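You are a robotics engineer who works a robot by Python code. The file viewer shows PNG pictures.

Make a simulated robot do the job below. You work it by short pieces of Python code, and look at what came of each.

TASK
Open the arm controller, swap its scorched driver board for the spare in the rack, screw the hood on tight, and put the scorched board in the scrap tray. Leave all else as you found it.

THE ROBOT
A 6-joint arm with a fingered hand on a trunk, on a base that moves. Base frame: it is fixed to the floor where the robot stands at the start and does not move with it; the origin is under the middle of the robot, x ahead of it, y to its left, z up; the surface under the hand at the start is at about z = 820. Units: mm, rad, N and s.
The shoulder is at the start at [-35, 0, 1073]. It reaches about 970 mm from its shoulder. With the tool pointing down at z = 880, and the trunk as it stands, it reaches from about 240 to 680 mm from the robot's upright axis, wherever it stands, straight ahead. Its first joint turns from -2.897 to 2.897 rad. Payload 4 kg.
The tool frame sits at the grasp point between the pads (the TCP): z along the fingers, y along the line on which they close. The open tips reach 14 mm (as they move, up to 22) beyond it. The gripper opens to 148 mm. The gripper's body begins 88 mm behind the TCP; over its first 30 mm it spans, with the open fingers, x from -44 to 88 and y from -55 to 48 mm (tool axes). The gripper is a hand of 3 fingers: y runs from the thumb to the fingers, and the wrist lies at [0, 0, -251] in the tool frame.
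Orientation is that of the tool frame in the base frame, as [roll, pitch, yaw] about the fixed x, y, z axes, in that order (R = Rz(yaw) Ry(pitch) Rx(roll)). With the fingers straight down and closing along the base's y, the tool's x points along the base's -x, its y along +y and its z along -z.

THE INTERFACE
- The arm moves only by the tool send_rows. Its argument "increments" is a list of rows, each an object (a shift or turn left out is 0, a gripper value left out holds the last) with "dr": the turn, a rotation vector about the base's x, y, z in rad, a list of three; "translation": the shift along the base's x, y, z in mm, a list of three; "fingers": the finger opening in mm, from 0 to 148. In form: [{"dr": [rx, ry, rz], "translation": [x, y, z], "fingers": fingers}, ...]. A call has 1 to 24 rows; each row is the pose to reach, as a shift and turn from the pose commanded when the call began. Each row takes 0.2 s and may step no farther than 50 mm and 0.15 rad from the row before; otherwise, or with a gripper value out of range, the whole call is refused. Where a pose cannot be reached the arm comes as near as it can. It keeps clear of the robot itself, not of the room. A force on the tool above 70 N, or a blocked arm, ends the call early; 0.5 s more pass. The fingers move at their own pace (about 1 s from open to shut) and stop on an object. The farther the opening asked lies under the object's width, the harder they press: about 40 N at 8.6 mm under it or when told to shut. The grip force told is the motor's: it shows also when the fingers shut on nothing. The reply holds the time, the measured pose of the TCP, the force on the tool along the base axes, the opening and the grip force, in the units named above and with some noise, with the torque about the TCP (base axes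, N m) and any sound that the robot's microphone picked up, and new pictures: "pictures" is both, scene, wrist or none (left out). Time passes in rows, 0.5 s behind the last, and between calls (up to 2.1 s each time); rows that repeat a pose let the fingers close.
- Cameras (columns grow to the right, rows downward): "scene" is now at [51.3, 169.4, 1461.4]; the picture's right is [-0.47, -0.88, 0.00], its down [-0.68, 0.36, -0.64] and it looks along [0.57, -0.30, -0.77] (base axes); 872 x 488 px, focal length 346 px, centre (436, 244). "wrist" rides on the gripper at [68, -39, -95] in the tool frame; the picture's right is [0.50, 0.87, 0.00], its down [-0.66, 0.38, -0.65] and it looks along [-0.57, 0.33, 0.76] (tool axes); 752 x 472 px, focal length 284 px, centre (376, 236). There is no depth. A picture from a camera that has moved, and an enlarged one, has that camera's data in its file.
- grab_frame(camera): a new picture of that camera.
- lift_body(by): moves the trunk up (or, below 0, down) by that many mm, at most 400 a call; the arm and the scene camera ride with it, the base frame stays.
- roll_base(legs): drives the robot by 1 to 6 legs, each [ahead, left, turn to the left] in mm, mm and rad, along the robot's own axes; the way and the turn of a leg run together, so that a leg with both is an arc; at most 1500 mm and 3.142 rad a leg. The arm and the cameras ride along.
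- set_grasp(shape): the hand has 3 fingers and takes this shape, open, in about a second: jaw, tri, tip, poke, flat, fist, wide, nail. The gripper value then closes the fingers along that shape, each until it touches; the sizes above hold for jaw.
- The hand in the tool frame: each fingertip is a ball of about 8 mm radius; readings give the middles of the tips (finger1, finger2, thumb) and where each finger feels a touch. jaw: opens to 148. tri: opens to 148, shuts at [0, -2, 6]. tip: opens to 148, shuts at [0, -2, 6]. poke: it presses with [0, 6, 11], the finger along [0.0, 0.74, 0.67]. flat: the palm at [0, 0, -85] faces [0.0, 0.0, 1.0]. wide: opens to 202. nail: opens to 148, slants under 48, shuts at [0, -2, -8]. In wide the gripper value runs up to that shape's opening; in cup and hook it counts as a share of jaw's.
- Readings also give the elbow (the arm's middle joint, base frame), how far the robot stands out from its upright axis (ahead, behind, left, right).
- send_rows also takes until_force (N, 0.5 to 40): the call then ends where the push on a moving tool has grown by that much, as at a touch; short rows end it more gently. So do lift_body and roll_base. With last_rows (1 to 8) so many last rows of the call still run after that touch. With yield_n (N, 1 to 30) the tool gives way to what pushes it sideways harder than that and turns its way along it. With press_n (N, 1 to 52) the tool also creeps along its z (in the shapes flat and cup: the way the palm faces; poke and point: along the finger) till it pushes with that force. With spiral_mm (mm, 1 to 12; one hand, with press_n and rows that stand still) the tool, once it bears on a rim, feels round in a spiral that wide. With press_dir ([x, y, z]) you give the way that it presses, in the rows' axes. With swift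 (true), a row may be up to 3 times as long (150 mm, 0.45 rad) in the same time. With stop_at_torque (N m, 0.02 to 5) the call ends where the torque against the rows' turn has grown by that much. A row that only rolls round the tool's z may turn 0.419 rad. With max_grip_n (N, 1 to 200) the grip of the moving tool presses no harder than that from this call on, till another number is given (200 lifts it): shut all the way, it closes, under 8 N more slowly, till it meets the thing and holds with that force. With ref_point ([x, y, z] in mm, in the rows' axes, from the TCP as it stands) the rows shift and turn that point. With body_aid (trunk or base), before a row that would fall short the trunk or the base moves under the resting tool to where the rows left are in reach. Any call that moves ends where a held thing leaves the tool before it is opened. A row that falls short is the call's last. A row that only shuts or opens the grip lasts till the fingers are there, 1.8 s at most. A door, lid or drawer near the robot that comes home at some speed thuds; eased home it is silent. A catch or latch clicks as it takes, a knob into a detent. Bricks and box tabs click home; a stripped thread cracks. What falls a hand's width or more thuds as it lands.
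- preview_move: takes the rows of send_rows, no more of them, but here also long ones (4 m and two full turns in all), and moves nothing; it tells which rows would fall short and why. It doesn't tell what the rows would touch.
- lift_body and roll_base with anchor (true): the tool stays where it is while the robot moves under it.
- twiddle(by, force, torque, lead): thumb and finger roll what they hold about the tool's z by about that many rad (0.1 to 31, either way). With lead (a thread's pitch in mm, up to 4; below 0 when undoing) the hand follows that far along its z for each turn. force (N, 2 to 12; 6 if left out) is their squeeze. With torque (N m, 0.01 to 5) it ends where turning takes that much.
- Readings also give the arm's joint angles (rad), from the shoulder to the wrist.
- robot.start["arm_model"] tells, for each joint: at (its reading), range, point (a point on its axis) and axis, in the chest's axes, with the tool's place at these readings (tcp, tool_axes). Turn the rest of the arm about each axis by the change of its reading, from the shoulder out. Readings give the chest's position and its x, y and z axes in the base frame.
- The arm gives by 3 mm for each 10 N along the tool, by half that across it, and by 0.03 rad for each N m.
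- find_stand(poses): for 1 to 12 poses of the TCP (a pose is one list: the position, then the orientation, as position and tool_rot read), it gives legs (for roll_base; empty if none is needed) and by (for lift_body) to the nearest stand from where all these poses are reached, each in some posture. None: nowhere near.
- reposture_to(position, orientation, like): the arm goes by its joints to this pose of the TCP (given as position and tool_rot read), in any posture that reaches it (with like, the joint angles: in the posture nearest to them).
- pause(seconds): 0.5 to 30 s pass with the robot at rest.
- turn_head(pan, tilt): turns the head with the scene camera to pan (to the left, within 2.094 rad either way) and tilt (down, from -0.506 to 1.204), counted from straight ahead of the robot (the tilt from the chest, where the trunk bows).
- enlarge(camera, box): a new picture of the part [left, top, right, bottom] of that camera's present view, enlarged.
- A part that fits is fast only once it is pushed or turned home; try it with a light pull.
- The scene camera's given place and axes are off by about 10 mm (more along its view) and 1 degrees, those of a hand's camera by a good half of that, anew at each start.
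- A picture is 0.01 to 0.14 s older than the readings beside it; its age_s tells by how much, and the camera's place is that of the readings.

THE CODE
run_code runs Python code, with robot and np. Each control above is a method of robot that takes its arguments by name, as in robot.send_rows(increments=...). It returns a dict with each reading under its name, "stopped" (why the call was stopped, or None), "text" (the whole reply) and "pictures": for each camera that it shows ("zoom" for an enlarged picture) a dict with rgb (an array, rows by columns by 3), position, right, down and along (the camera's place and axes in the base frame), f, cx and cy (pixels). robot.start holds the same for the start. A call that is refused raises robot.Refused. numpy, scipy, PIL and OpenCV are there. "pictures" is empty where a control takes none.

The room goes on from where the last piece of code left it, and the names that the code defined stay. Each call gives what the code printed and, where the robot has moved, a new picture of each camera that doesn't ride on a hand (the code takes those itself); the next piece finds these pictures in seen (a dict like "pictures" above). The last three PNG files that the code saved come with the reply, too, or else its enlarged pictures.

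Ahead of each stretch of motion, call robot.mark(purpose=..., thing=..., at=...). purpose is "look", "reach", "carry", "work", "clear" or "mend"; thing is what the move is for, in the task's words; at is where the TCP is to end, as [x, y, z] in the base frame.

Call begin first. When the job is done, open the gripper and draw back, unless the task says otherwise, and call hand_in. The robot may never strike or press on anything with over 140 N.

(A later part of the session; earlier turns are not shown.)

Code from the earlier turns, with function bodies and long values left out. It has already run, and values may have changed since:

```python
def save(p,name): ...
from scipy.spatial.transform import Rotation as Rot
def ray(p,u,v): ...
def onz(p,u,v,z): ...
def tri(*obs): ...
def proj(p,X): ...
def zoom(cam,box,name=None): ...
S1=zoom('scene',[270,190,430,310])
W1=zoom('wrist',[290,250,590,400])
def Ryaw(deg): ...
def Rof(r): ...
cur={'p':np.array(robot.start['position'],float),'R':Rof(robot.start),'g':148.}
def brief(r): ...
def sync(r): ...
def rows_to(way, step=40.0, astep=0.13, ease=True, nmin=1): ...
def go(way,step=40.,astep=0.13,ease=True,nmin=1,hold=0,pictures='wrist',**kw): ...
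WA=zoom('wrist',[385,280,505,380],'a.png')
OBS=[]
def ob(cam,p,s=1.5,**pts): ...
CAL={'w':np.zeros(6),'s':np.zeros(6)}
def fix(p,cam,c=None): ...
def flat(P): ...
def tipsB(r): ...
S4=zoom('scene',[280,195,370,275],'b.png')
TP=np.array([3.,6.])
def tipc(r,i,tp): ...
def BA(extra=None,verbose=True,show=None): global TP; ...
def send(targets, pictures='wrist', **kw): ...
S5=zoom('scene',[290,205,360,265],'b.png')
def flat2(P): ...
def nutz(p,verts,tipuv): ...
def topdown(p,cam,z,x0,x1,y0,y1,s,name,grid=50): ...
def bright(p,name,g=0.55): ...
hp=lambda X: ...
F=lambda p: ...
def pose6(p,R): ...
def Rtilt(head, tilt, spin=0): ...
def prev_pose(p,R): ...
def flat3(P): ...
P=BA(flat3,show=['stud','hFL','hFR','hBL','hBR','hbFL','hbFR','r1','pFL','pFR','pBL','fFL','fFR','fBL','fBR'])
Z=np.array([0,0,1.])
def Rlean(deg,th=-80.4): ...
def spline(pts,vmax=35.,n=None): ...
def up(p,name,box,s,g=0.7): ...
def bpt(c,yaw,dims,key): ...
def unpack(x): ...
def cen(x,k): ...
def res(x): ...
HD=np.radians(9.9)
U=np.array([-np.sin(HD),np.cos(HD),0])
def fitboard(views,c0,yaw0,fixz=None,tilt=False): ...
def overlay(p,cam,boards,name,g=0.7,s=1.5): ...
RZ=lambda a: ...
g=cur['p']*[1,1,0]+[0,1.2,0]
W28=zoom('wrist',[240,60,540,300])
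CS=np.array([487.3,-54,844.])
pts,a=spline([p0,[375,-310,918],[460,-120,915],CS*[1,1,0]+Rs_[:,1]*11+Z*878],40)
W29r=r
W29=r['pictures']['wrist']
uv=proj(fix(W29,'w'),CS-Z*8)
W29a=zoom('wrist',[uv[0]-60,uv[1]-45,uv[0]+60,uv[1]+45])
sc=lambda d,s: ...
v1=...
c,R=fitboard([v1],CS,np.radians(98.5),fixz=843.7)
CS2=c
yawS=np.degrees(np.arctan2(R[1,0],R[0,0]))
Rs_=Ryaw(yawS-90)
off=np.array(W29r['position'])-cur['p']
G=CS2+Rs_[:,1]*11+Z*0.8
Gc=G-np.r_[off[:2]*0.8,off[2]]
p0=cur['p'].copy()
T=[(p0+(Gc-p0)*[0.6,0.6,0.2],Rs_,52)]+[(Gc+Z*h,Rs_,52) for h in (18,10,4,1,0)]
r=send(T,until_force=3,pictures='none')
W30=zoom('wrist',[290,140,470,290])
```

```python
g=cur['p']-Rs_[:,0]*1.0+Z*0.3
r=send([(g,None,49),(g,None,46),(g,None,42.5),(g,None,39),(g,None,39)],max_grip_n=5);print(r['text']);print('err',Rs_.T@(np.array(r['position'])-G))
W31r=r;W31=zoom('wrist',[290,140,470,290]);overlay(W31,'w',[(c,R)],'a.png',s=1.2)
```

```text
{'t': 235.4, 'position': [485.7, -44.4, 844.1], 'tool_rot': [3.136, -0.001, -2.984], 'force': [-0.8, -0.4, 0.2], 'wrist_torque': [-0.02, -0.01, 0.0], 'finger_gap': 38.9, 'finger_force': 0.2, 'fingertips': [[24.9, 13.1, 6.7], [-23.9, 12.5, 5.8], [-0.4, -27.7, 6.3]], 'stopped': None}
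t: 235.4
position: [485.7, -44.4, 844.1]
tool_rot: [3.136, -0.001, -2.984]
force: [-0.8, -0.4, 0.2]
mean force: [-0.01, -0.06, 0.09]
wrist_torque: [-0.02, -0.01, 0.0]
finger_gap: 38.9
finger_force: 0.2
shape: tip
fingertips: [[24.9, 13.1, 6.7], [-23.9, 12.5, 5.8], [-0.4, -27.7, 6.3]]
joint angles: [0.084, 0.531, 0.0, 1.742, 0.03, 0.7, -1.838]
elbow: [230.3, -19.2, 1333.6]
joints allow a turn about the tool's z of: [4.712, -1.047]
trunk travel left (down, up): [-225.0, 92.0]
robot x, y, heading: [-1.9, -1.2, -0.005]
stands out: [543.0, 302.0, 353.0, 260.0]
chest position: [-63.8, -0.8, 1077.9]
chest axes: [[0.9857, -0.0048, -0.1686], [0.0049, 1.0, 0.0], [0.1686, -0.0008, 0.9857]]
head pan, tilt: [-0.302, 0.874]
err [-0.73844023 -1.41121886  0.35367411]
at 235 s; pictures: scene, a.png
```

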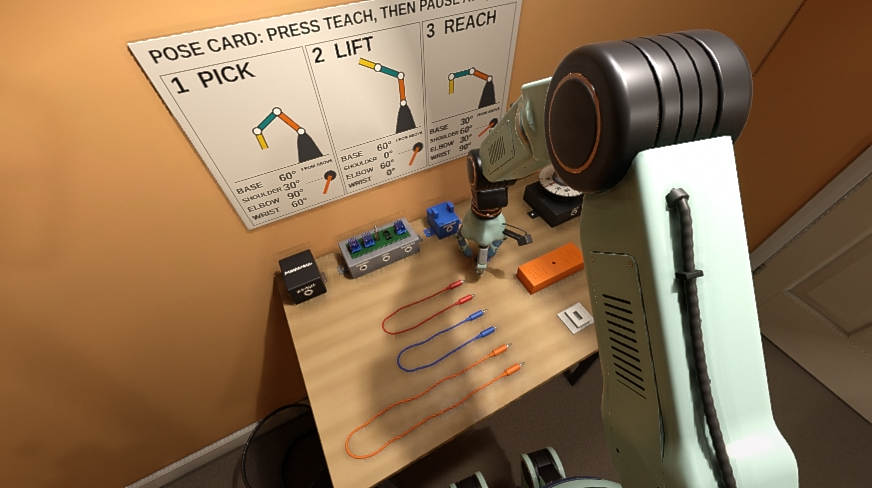

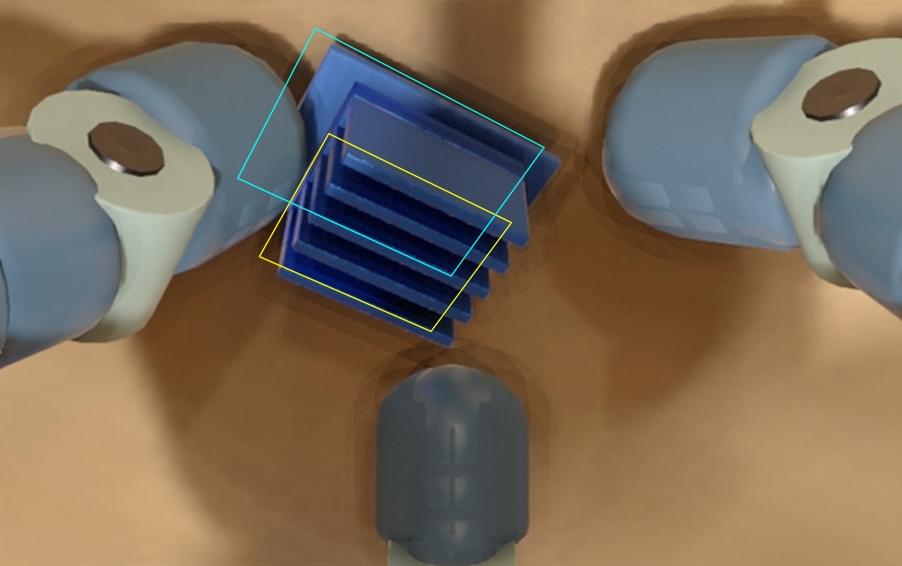

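```python
def Rside(psi,yaw=9.9,back=0.):
    n=np.array([np.cos(np.radians(yaw)),np.sin(np.radians(yaw)),0]);u=np.cross(Z,n)
    return Rot.from_rotvec(-u*np.radians(back)).as_matrix()@Rot.from_rotvec(-n*np.radians(psi)).as_matrix()@Ryaw(yaw)
R45=Rside(45);print(R45.round(2))
print(prev_pose((487,-60,840),R45)['text']);print(prev_pose((590,134,895),R45)['text'])
print('would-be direct grip:',prev_pose((487,-54,840),Rside(45,99.2))['text'])
```

```text
[[-0.99 -0.12  0.12]
 [-0.17  0.7  -0.7 ]
 [-0.   -0.71 -0.71]]
every row is in reach
fingertips at the last pose, as now bent (base frame): [[462.0, -59.0, 826.0], [509.0, -51.0, 826.0], [490.0, -84.0, 855.0]]
every row is in reach
fingertips at the last pose, as now bent (base frame): [[565.0, 135.0, 881.0], [612.0, 143.0, 881.0], [593.0, 110.0, 910.0]]
would-be direct grip: would fall short: row 1 (row 1: the arm can't take that pose from this posture; short by 6.0 mm and 0.785 rad; another posture of the arm reaches the last pose; with body_aid the robot looks for a place from which the rows are in reach)
fingertips at the last pose, as now bent (base frame): [[484.0, -79.0, 826.0], [477.0, -31.0, 826.0], [510.0, -50.0, 855.0]]
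at 235 s; pictures: scene
```

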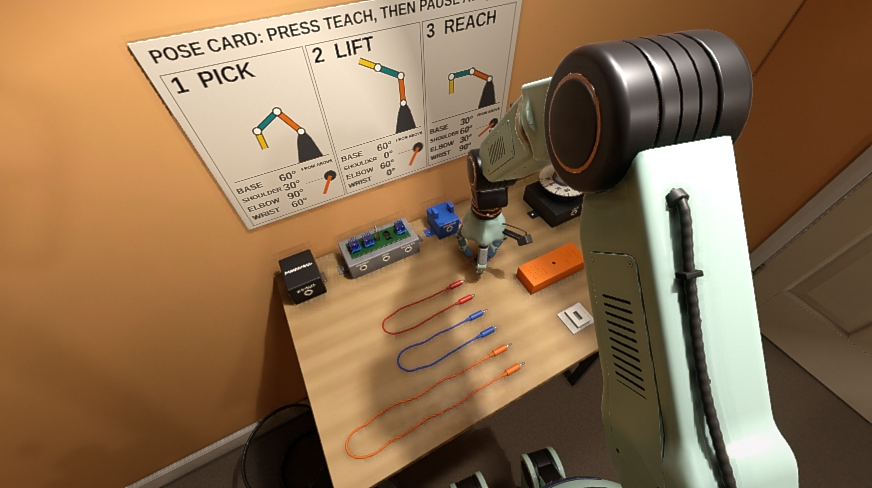

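```python
robot.mark(purpose='work',thing='spare driver board (turn it end-on)',at=[486,-51,845])
g=cur['p']-Rs_[:,1]*6.0;p0=cur['p'].copy()
r=send([(p0+(g-p0)*0.4,None,35.5),(p0+(g-p0)*0.75,None,31),(g,None,27),(g,None,22),(g,None,17),(g,None,17)],max_grip_n=3);print(r['text'])
W32r=r;W32=zoom('wrist',[290,140,470,290],'a.png')
```

```text
{'t': 237.5, 'position': [484.8, -50.2, 844.6], 'tool_rot': [3.136, -0.001, -2.984], 'force': [0.7, -0.1, 0.0], 'wrist_torque': [0.0, -0.03, -0.02], 'finger_gap': 26.1, 'finger_force': 3.0, 'fingertips': [[15.7, 10.0, 4.5], [-16.3, 9.8, 4.3], [-0.8, -19.0, 5.7]], 'stopped': None}
t: 237.5
position: [484.8, -50.2, 844.6]
tool_rot: [3.136, -0.001, -2.984]
force: [0.7, -0.1, 0.0]
mean force: [-0.13, -0.11, -0.2]
wrist_torque: [0.0, -0.03, -0.02]
finger_gap: 26.1
finger_force: 3.0
shape: tip
fingertips: [[15.7, 10.0, 4.5], [-16.3, 9.8, 4.3], [-0.8, -19.0, 5.7]]
touch: [[9.1, 9.5, 5.2], [-8.7, 9.0, 4.9], [-0.4, -12.0, 4.4]]
joint angles: [0.094, 0.532, 0.0, 1.74, 0.033, 0.702, -1.85]
elbow: [233.5, -23.2, 1333.4]
joints allow a turn about the tool's z of: [4.887, -1.047]
trunk travel left (down, up): [-225.0, 92.0]
robot x, y, heading: [-1.9, -1.2, -0.005]
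stands out: [539.0, 302.0, 353.0, 260.0]
chest position: [-63.8, -0.8, 1077.9]
chest axes: [[0.9857, -0.0048, -0.1686], [0.0049, 1.0, 0.0], [0.1686, -0.0008, 0.9857]]
head pan, tilt: [-0.302, 0.874]
at 238 s; pictures: scene, a.png
```

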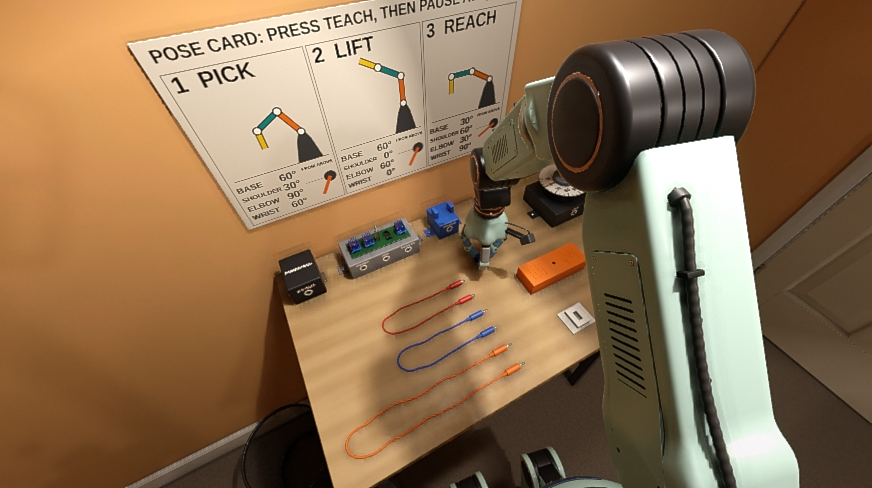

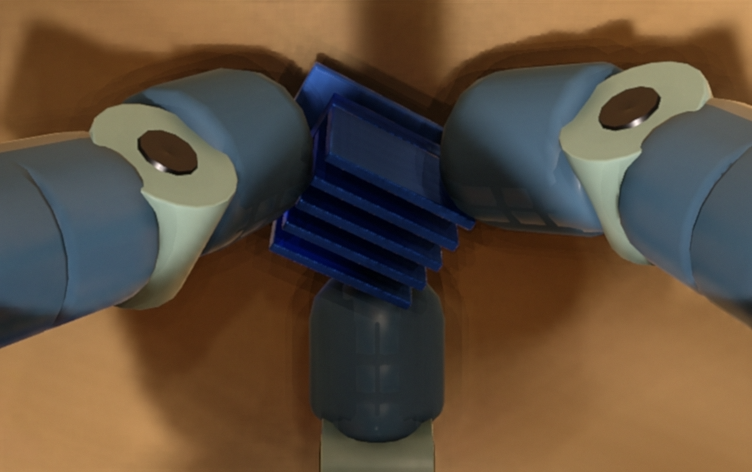

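```python
p0=cur['p'].copy();n=12
a=np.cumsum([.4,.8]+[1]*8+[.7,.3]);a/=a[-1]
r=send([(p0,Ryaw(9.2-89.3*x),None) for x in a],max_grip_n=3,pictures='none')
W33r=r;W33=zoom('wrist',[290,140,470,290],'a.png')
if not r['stopped']:
    robot.mark(purpose='reach',thing='spare driver board (leaning end grip)',at=[487,-53,840])
    r=send([(p0,None,34),(p0,None,46),(p0+Z*6,None,52),(p0+Z*16,None,52),(p0+Z*26,None,52)],pictures='none')
    W34r=r;W34=zoom('wrist',[290,100,470,250],'b.png')
```

```text
{'t': 240.3, 'position': [484.2, -48.3, 843.4], 'tool_rot': [3.138, 0.003, 1.739], 'force': [-0.2, 0.3, 0.4], 'wrist_torque': [-0.01, -0.01, -0.02], 'finger_gap': 24.6, 'finger_force': 3.0, 'fingertips': [[15.7, 10.0, 4.5], [-15.2, 8.4, 5.3], [-0.8, -19.0, 5.7]], 'stopped': None}
{'t': 242.7, 'position': [486.0, -51.5, 870.4], 'tool_rot': [3.137, 0.003, 1.743], 'force': [0.7, -0.3, 0.9], 'wrist_torque': [0.02, 0.02, 0.01], 'finger_gap': 50.2, 'finger_force': 0.0, 'fingertips': [[30.0, 17.7, 6.1], [-28.8, 17.3, 5.8], [-0.4, -32.9, 6.0]], 'stopped': None}
at 243 s; pictures: scene, a.png, b.png
```

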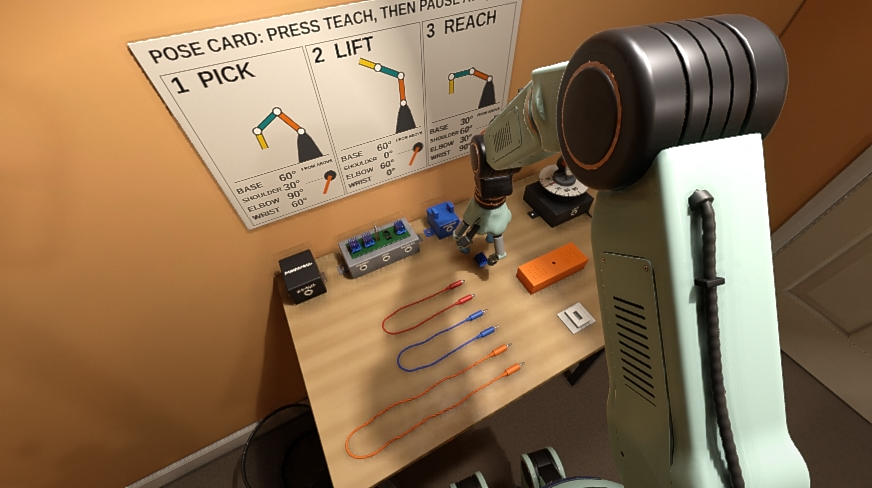

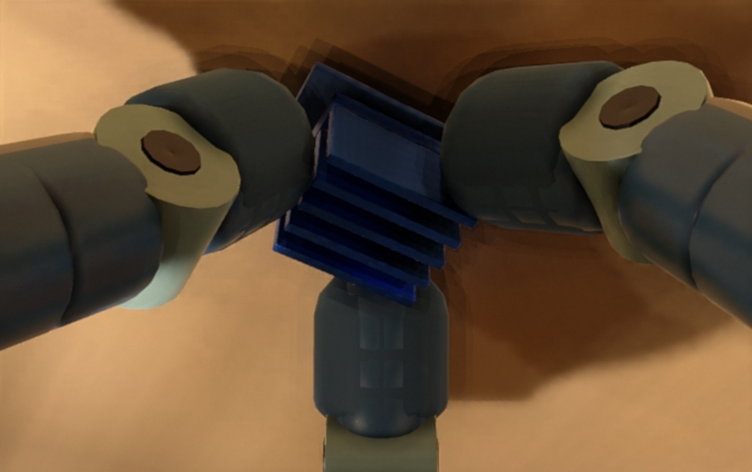

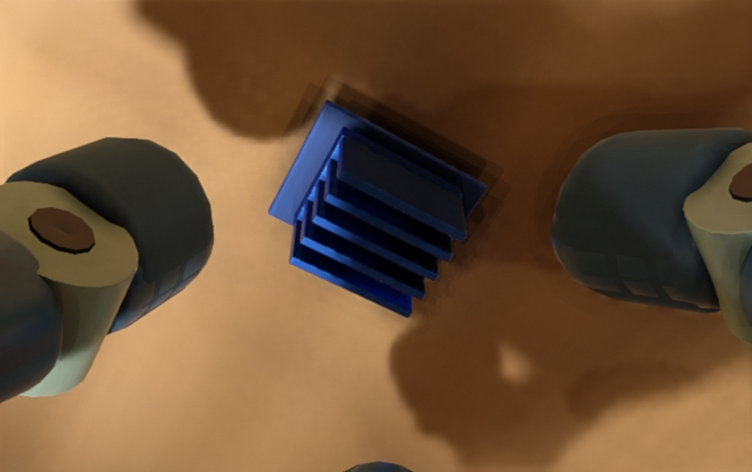

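```python
v=(W34,'w',dict(fFL=(340,166),fBL=(468,233),fBR=(408,318),fFR=(290,262),pFL=(329,101),pBL=(489,186),pFR=(269,212)),2)
c,R=fitboard([v],[485,-50,843.6],HD,fixz=843.6);CS3=c;yawS=np.degrees(np.arctan2(R[1,0],R[0,0]));print(yawS)
R40=Rside(40,yawS);Us=R[:,1];Ns=R[:,0]
G=CS3-Us*2.8+Z*4.1
way=[(G+Z*27+Us*3,R40,38)]
r=go(way,astep=0.14);print(r['joint angles'])
W35r=r;W35=r['pictures']['wrist'];overlay(W35,'w',[(c,R)],'a.png',s=1.5)
S35=zoom('scene',[420,190,540,290],'b.png')
```

```text
fit [484.87 -50.69 843.62] [10.92 -0.   -0.  ] sd [0.16 0.17 0.29] [0.46 0.01 0.01] cost 2.9
10.918356551178817
{'t': 245.9, 'position': [485.6, -50.8, 874.3], 'tool_rot': [-2.449, 0.002, -2.949], 'force': [-0.6, -0.3, -0.7], 'wrist_torque': [-0.01, -0.02, -0.01], 'finger_gap': 38.6, 'finger_force': 0.0, 'fingertips': [[23.3, 12.7, 5.8], [-23.9, 14.3, 5.3], [-0.5, -26.9, 6.0]], 'stopped': None}
[-0.222, 0.546, 0.0, 1.829, -0.997, 0.916, -0.787]
at 246 s; pictures: scene, a.png, b.png
```

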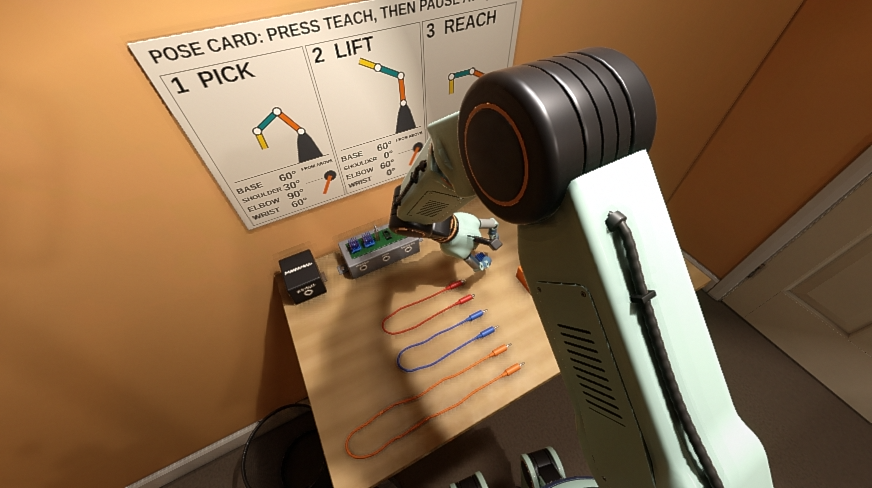

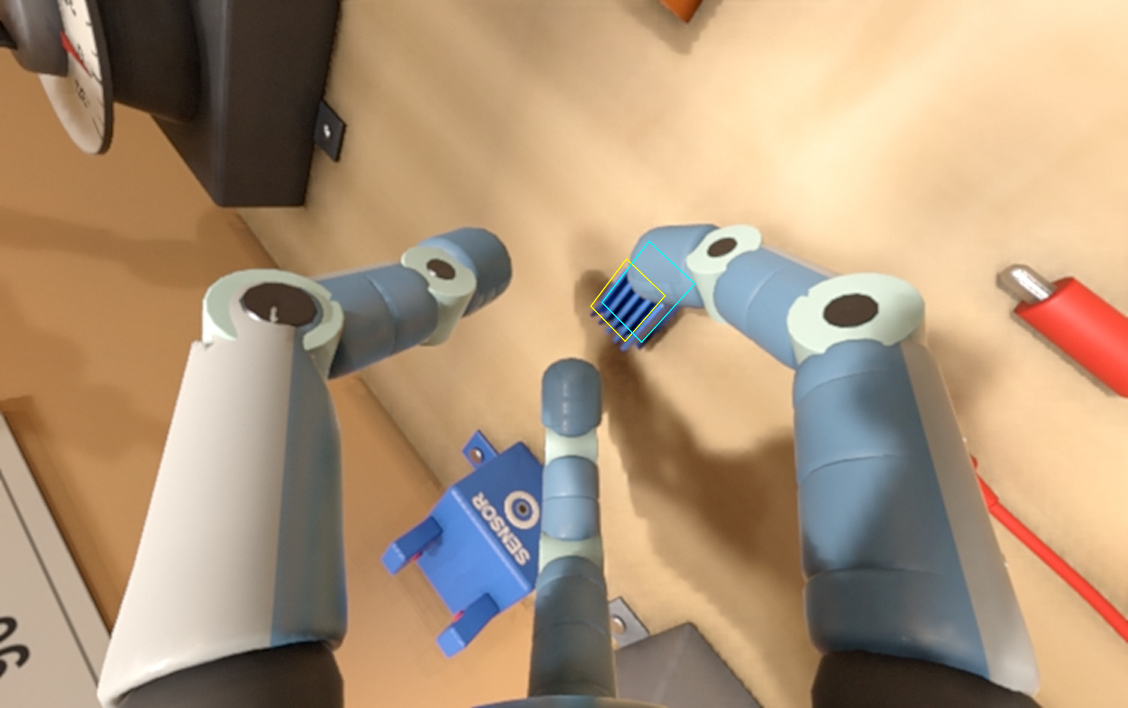

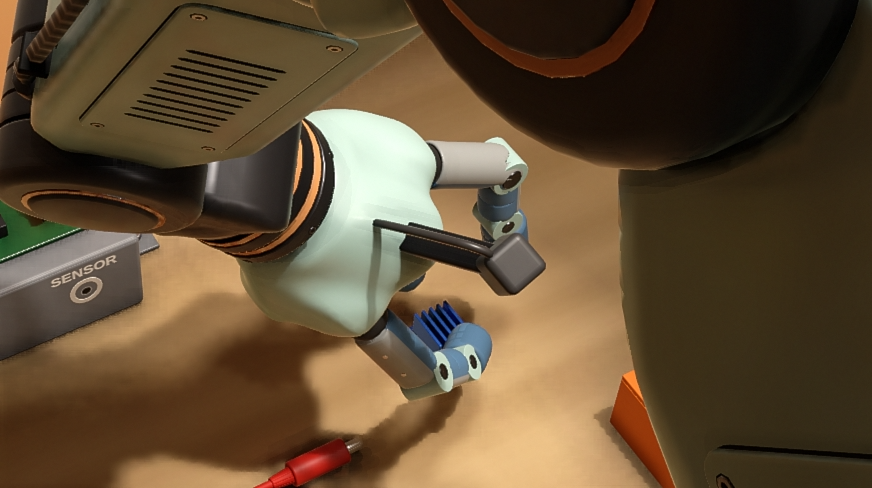

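```python
W35a=zoom('wrist',[370,160,490,250],'a.png')
W35b=zoom('wrist',[640,150,752,240],'b.png')
W35c=zoom('wrist',[240,275,460,445],'c.png')
```

```text
at 246 s; pictures: a.png, b.png, c.png
```

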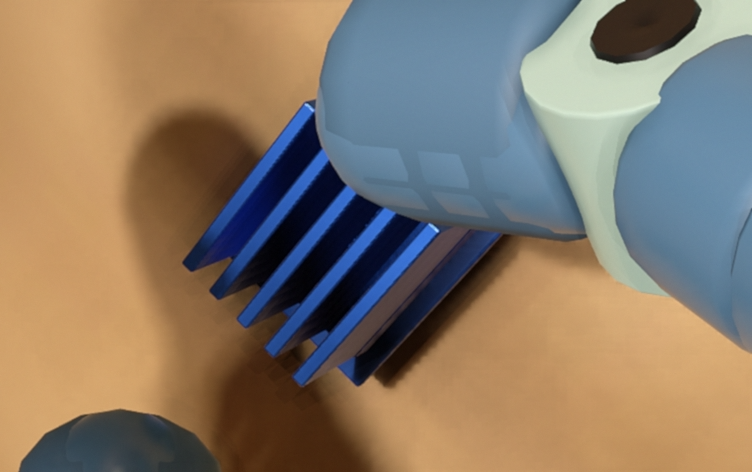

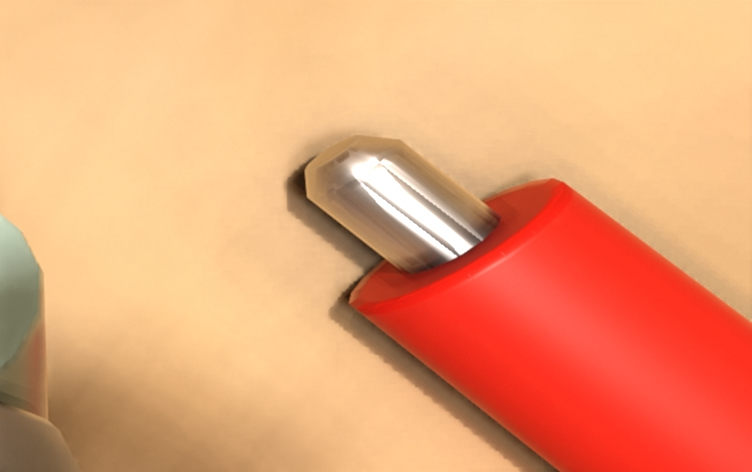

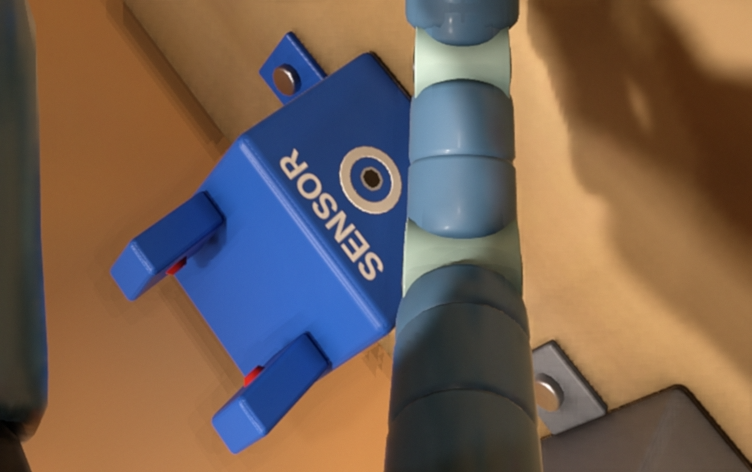

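```python
CAL_old={k:v.copy() for k,v in CAL.items()};P_old=dict(P)
ob('w',W34,2.5,qFL=(340,166),qBL=(468,233),qBR=(408,318),qFR=(290,262),qpBL=(489,186))
ob('w',W35a,3.5,qFR=(305,101),qBR=(182,264),qBL=(302,389),qFL=(440,231),qpBL=(359,387))
ob('w',W35b,8,r1=(333,162))
ob('w',W35c,2,sSens=(371,179),rivS=(286,79),rivC=(548,393))
ob('w',W1,1.2,sSens=(126,147),rivS=(52,135));ob('s',S1,1.2,sSens=(643,167));ob('w',WA,2,rivC=(72,88))
ob('s',S5,3,rivC=(808,317));ob('s',S4,2,rivC=(714,300))
def flat4(P): return flat(P)+[(P['hFL'][2]-906.8)/3]+[(P[k][2]-P['fFL'][2])/0.7 for k in ('qFL','qBL','qBR','qFR')]+[(P['fFL'][2]-(P['hFL'][2]-63.2))/1.0]
P=BA(flat4,show=['stud','hFL','qFL','qBL','qBR','qFR','qpBL','fFL','r1'])
v2=(W35a,'w',dict(fFR=(305,101),fBR=(182,264),fBL=(302,389),fFL=(440,231),pBL=(359,387)),3)
for vs in ([v],[v2],[v,v2]): c,R=fitboard(vs,CS3,HD,fixz=P['qFL'][2])
```

```text
cost 167.1583981421314 251
w [ 0.0459  3.3782  5.2213 -0.0132 -0.0118 -0.0005] [0.4825 0.4726 1.3684 0.0015 0.002  0.0023]
s [ 0.3171 -1.4474 -9.0396 -0.0043 -0.0153  0.0172] [4.1485 3.1842 2.1112 0.0039 0.0054 0.0025]
tip [3.08985937 1.84156554] [0.53753346 0.87841938]
fFL [476.5 -44.5 842.6] [1.1 0.5 1.7]
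hFL [545.3 235.2 904.7] [1.  0.8 1.2]
qBL [494.3 -38.  842.9] [0.9 0.5 1.9]
qBR [497.5 -55.3 842.9] [0.9 0.6 1.9]
qFL [473.  -42.1 842.8] [0.7 0.5 1.9]
qFR [476.6 -59.4 842.7] [0.7 0.6 1.9]
qpBL [497.6 -35.2 827.9] [1.3 0.6 2.8]
r1 [445.8   7.8 824.9] [0.7 0.7 1.1]
stud [585.3 166.  919. ] [0.7 0.5 1.3]
big w hFR [-0.4  2.7]
big w stud [-0.8  2.7]
big w hFR [-2.2 -1.7]
big w hBR [-2.5 -1.7]
big w stud [ 1.7 -3.8]
big w r1 [-66.3  47.3]
fit [485.27 -48.81 842.75] [10.74 -0.   -0.  ] sd [0.16 0.17 0.29] [0.46 0.01 0.01] cost 2.8
fit [485.58 -48.66 842.81] [10.94  0.   -0.  ] sd [0.21 0.14 0.29] [0.54 0.01 0.01] cost 0.3
fit [485.32 -48.68 842.96] [10.83 -0.   -0.  ] sd [0.14 0.11 0.25] [0.35 0.01 0.01] cost 4.8
at 246 s; pictures: none, as the robot has not moved
```

```python
OBS[:]=[(o[0],o[1],'r2',*o[3:]) if (o[2]=='r1' and o[3]==333) else o for o in OBS]
P=BA(flat4,show=['stud','hFL','qFL','qBL','qBR','qFR','qpBL','fFL','r1','r2'])
for vs in ([v],[v2],[v,v2]): c,R=fitboard(vs,CS3,HD,fixz=P['qFL'][2])
def tipsV(r): return np.array([tipc(r,i,TP) for i in range(3)])
print((tipsV(W35r)-c)@R)
```

```text
cost 56.36463735303134 251
w [-0.332   3.6709  3.4837 -0.014  -0.01   -0.0024] [0.4216 0.4152 1.1483 0.0014 0.0017 0.0023]
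s [  2.8617  -1.9339 -10.9485  -0.004   -0.0184   0.0155] [4.4095 3.2531 1.9373 0.0039 0.0057 0.0024]
tip [3.3887876  1.26520616] [0.52480611 0.81994267]
fFL [476.2 -44.5 843.9] [1.  0.5 1.5]
hFL [544.3 235.7 906.2] [0.9 0.7 1. ]
qBL [493.7 -37.6 844.2] [0.8 0.5 1.7]
qBR [497.  -54.9 844.2] [0.8 0.6 1.7]
qFL [472.3 -41.7 844.1] [0.7 0.5 1.7]
qFR [476. -59. 844.] [0.6 0.6 1.7]
qpBL [497.  -34.7 829.1] [1.2 0.5 2.7]
r1 [445.9   7.8 826.1] [0.6 0.7 1. ]
r2 [404.5   0.1 826.1] [0.7 0.6 1. ]
stud [584.5 166.4 920.6] [0.6 0.5 1.1]
big w hFR [-0.5  2.7]
big w stud [-1.2  2.6]
big w stud [-2.1 -0.3]
big w hFR [-2.3 -1.8]
big w hBR [-2.5 -1.8]
big w stud [ 1.8 -3.5]
big w rivC [-2.  -0.2]
fit [484.67 -48.4  844.08] [10.89 -0.   -0.  ] sd [0.16 0.17 0.29] [0.46 0.01 0.01] cost 2.8
fit [484.94 -48.25 844.13] [11.11  0.   -0.  ] sd [0.21 0.14 0.29] [0.55 0.01 0.01] cost 0.4
fit [484.7  -48.28 844.29] [10.99 -0.   -0.  ] sd [0.14 0.11 0.25] [0.35 0.01 0.01] cost 4.5
[[-25.8518756    3.84215978  15.37579066]
 [ 27.23154757   5.52803643  14.76963769]
 [  0.95869471 -30.59473832  43.7605045 ]]
at 246 s; pictures: none, as the robot has not moved
```

```python
c,R=fitboard([v2],CS3,HD,fixz=844.1);CS3=c
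G=CS3-Us*2.8+Z*5.5
Gc=cur['p']+(G-np.array(W35r['position']))+Z*0.6
p0=cur['p'].copy()
r=send([(p0+(Gc-p0)*[.6,.6,.2],None,38)]+[(Gc+Z*h,None,38) for h in (14,8,3.5,1,0)],until_force=3,pictures='none')
print('err',(np.array(r['position'])-G)@R,((tipsV(r)-c)@R).round(1))
W36r=r;W36=zoom('wrist',[290,140,470,290]);overlay(W36,'w',[(c,R)],'a.png',s=1.2);S36=zoom('scene',[450,225,520,285],'b.png')
```

```text
fit [484.94 -48.25 844.14] [11.11  0.   -0.  ] sd [0.21 0.14 0.29] [0.55 0.01 0.01] cost 0.4
{'t': 247.4, 'position': [484.3, -51.7, 849.8], 'tool_rot': [-2.449, 0.002, -2.95], 'force': [0.5, -0.3, -1.2], 'wrist_torque': [-0.01, -0.03, 0.0], 'finger_gap': 38.6, 'finger_force': 0.1, 'fingertips': [[23.3, 12.7, 5.8], [-23.9, 14.3, 5.3], [-0.5, -26.9, 6.0]], 'stopped': None}
err [-1.28119973 -0.45759822  0.16474248] [[-27.5   3.3  -9. ]
 [ 25.6   4.8  -9.6]
 [ -0.8 -31.2  19.4]]
at 247 s; pictures: scene, a.png, b.png
```

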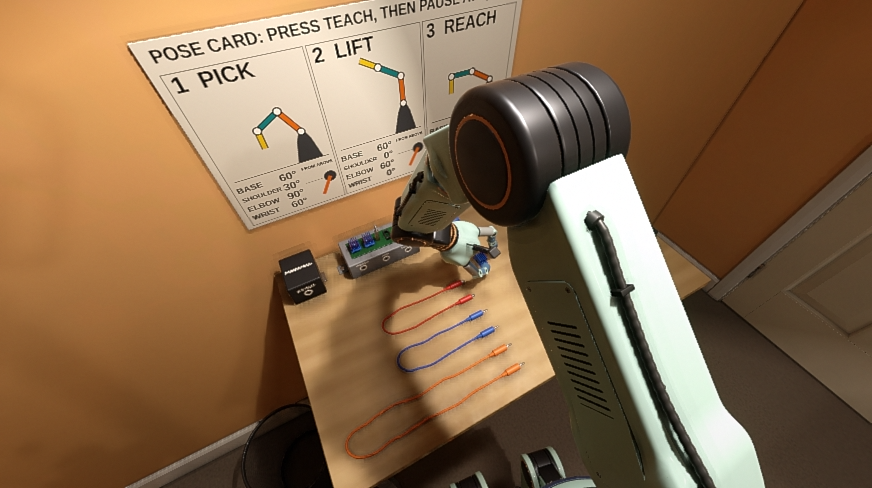

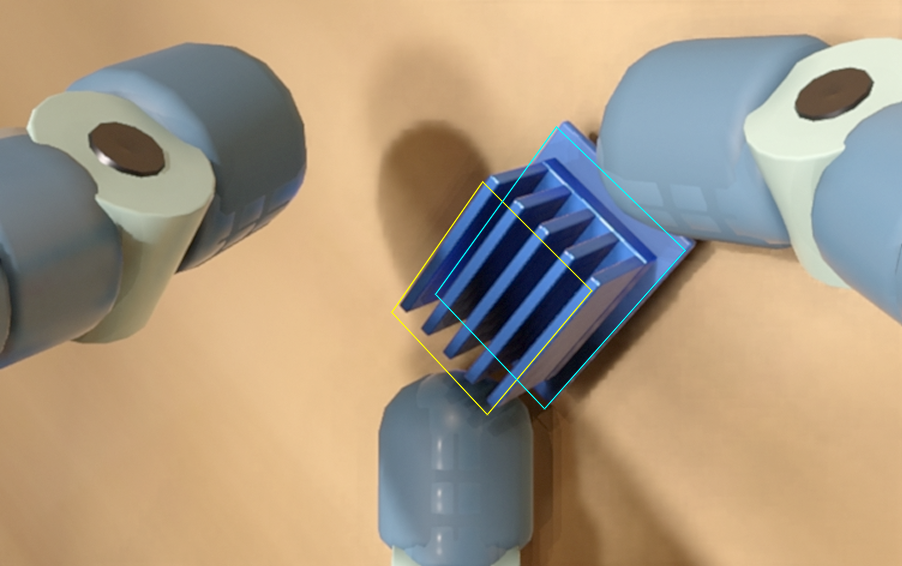

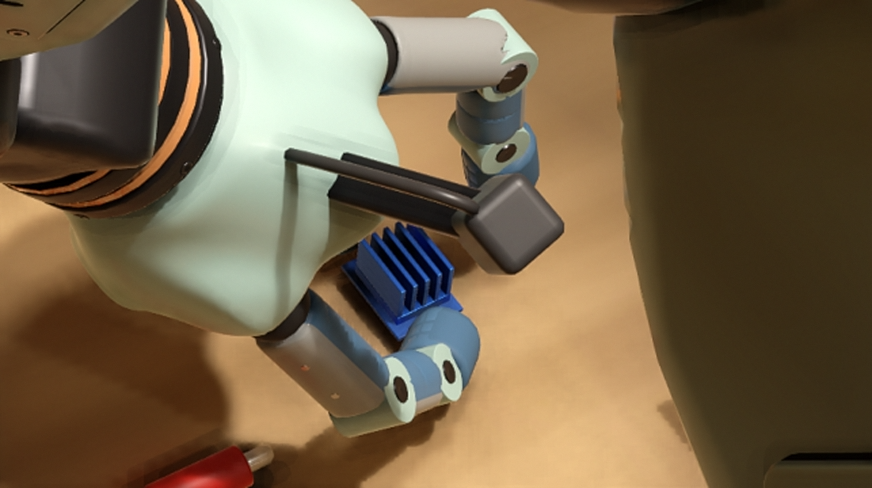

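```python
p0=cur['p'].copy()
r=send([(p0,None,33),(p0,None,28),(p0,None,0),(p0,None,0),(p0,None,0)],max_grip_n=6,pictures='none');print(r['text'])
W37r=r;W37=zoom('wrist',[300,145,460,280]);overlay(W37,'w',[(c,R)],'a.png',s=1.5);S37=zoom('scene',[450,225,520,285],'b.png')
print(((tipsV(r)-c)@R).round(1))
```

```text
{'t': 254.0, 'position': [484.3, -51.6, 849.9], 'tool_rot': [-2.449, 0.004, -2.95], 'force': [0.7, -0.8, -0.4], 'wrist_torque': [-0.04, 0.03, -0.01], 'finger_gap': 27.6, 'finger_force': 6.0, 'fingertips': [[15.7, 7.1, 4.1], [-18.3, 8.7, 4.5], [0.6, -17.3, 3.9]], 'stopped': None}
t: 254.0
position: [484.3, -51.6, 849.9]
tool_rot: [-2.449, 0.004, -2.95]
force: [0.7, -0.8, -0.4]
mean force: [0.05, -0.08, -0.13]
wrist_torque: [-0.04, 0.03, -0.01]
finger_gap: 27.6
finger_force: 6.0
shape: tip
fingertips: [[15.7, 7.1, 4.1], [-18.3, 8.7, 4.5], [0.6, -17.3, 3.9]]
touch: [[10.0, 6.8, 3.3], [-12.4, 7.9, 4.4], -]
joint angles: [-0.22, 0.597, 0.0, 1.827, -1.028, 0.892, -0.738]
elbow: [246.3, 52.9, 1318.4]
joints allow a turn about the tool's z of: [3.665, -2.269]
trunk travel left (down, up): [-225.0, 92.0]
robot x, y, heading: [-1.9, -1.2, -0.005]
stands out: [536.0, 302.0, 353.0, 260.0]
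chest position: [-63.8, -0.8, 1077.9]
chest axes: [[0.9857, -0.0048, -0.1686], [0.0049, 1.0, 0.0], [0.1686, -0.0008, 0.9857]]
head pan, tilt: [-0.302, 0.874]
[[-20.   -0.   -3.9]
 [ 20.1   0.9  -5.1]
 [ -2.1 -22.4  15. ]]
at 255 s; pictures: scene, a.png, b.png
```

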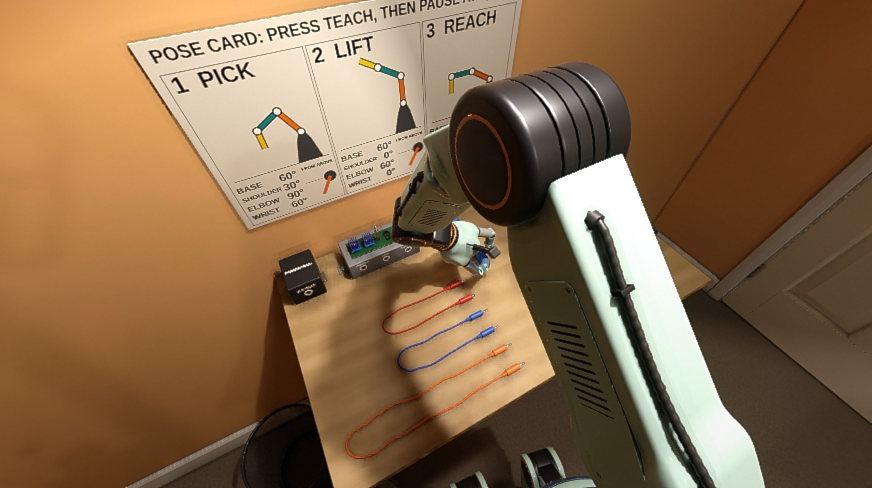

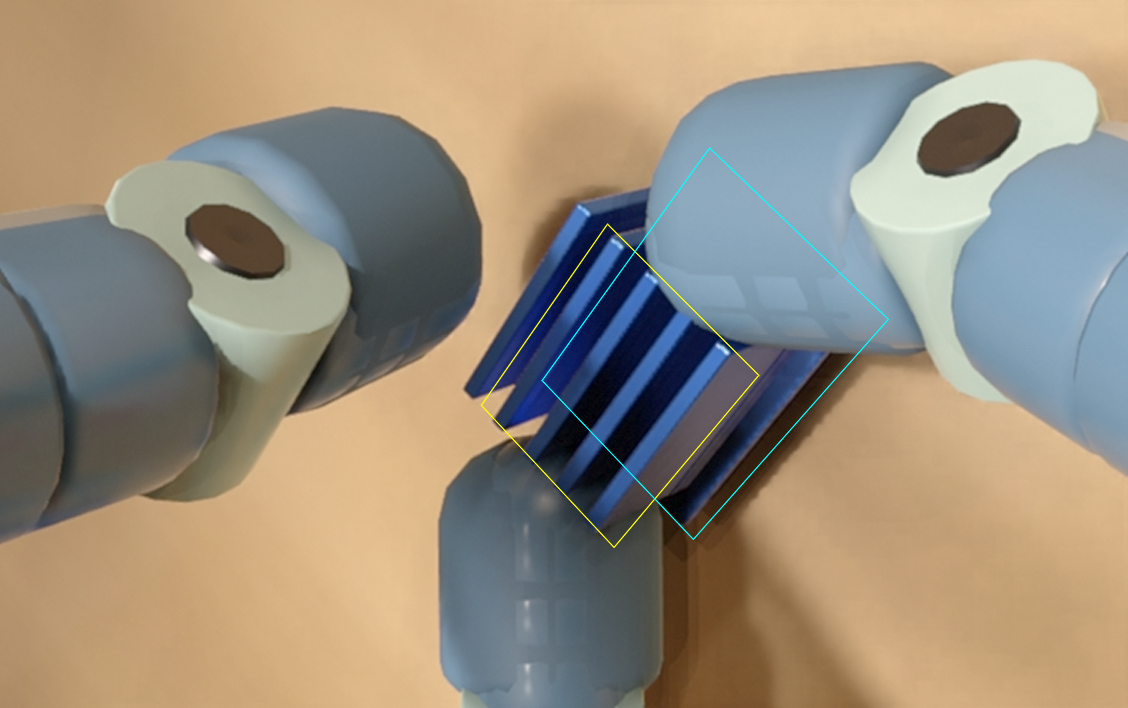

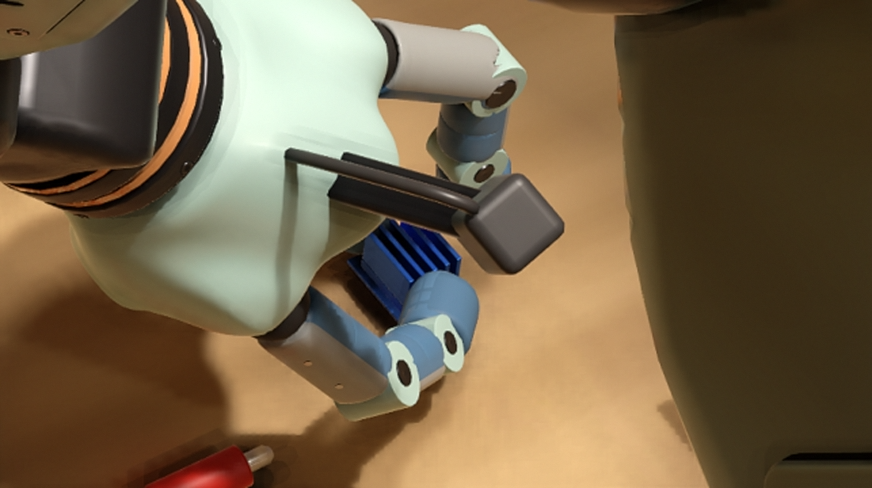

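```python
robot.mark(purpose='carry',thing='spare driver board',at=[589,140,904])
C3n=P['stud']*[1,1,0]-U*22.9+Z*897.7;print(C3n)
p0=cur['p'].copy()
r=send([(p0+Z*h,None,0) for h in (2,6,13,22)],max_grip_n=7,pictures='none')
W38r=r;W38=zoom('wrist',[300,145,460,280],'a.png')
if not r['stopped']:
    p0=cur['p'].copy();tg=C3n*[1,1,0]-U*1+Z*948
    pts,a=spline([p0,p0+[8,15,45],[545,75,956],tg+[-8,-8,5],tg],30)
    r=send([(p,Rside(40,10.92-1.0*x),0) for p,x in zip(pts,a)],max_grip_n=7);print(r['stands out'],r['joint angles'])
    W39r=r;W39=r['pictures']['wrist'];save(W39,'b.png');W39a=zoom('wrist',[330,150,510,310],'c.png')
```

```text
[588.4746474  143.88135296 897.7       ]
{'t': 255.7, 'position': [483.5, -50.7, 871.8], 'tool_rot': [-2.449, 0.001, -2.948], 'force': [-0.5, -0.3, 0.1], 'wrist_torque': [-0.01, -0.03, 0.05], 'finger_gap': 28.1, 'finger_force': 6.7, 'fingertips': [[15.7, 7.1, 4.1], [-17.6, 7.6, 3.9], [-0.1, -15.4, 3.8]], 'stopped': None}
{'t': 258.5, 'position': [587.3, 143.7, 946.4], 'tool_rot': [-2.451, 0.0, -2.972], 'force': [0.8, -0.8, -0.2], 'wrist_torque': [0.04, -0.03, -0.03], 'finger_gap': 28.1, 'finger_force': 6.8, 'fingertips': [[16.4, 5.8, 3.4], [-17.6, 7.6, 3.9], [-0.1, -15.4, 3.8]], 'stopped': None}
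[639.0, 302.0, 371.0, 260.0] [-0.487, 0.846, 0.0, 0.986, -0.735, 1.457, -1.058]
at 259 s; pictures: scene, a.png, b.png, c.png
```

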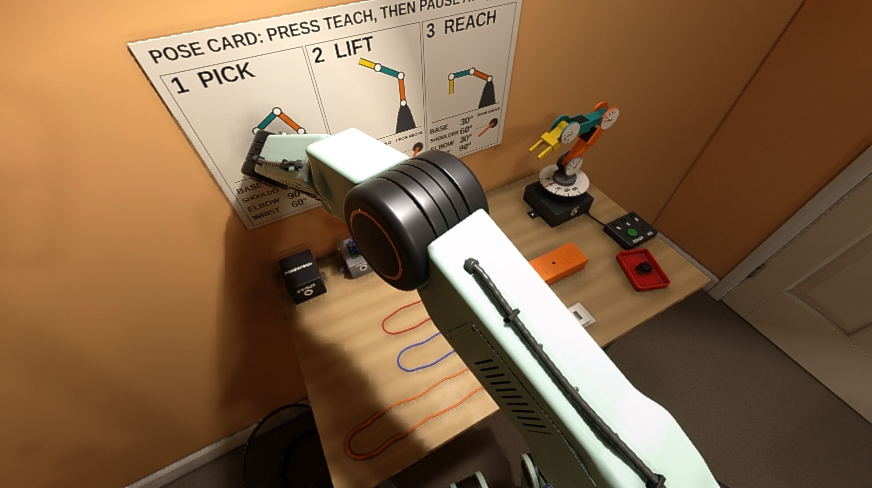

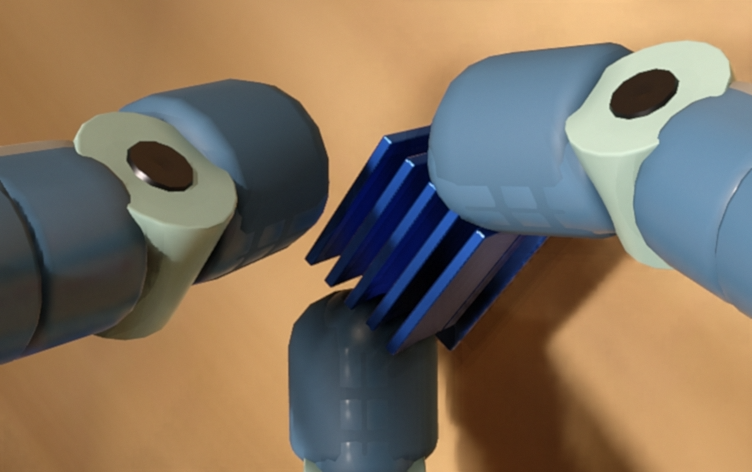

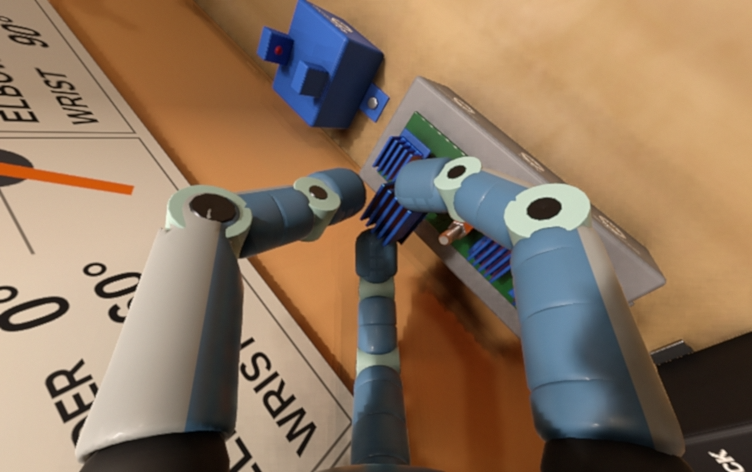

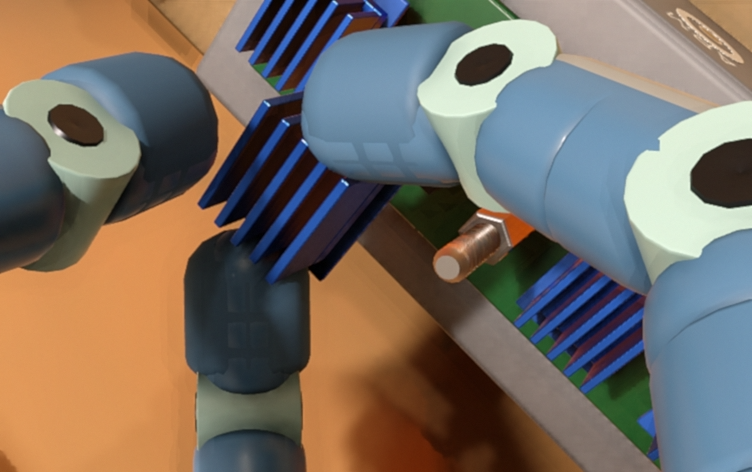

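```python
Za=zoom('wrist',[345,175,435,255]);Za=up(Za,'a.png',(130,0,600,472),2,0.6)
Zb=zoom('wrist',[360,120,450,200]);Zb=up(Zb,'b.png',(150,20,620,400),2,0.6)
Zc=zoom('wrist',[430,210,520,290]);Zc=up(Zc,'c.png',(130,20,620,460),2,0.6)
```

```text
at 261 s; pictures: a.png, b.png, c.png
```

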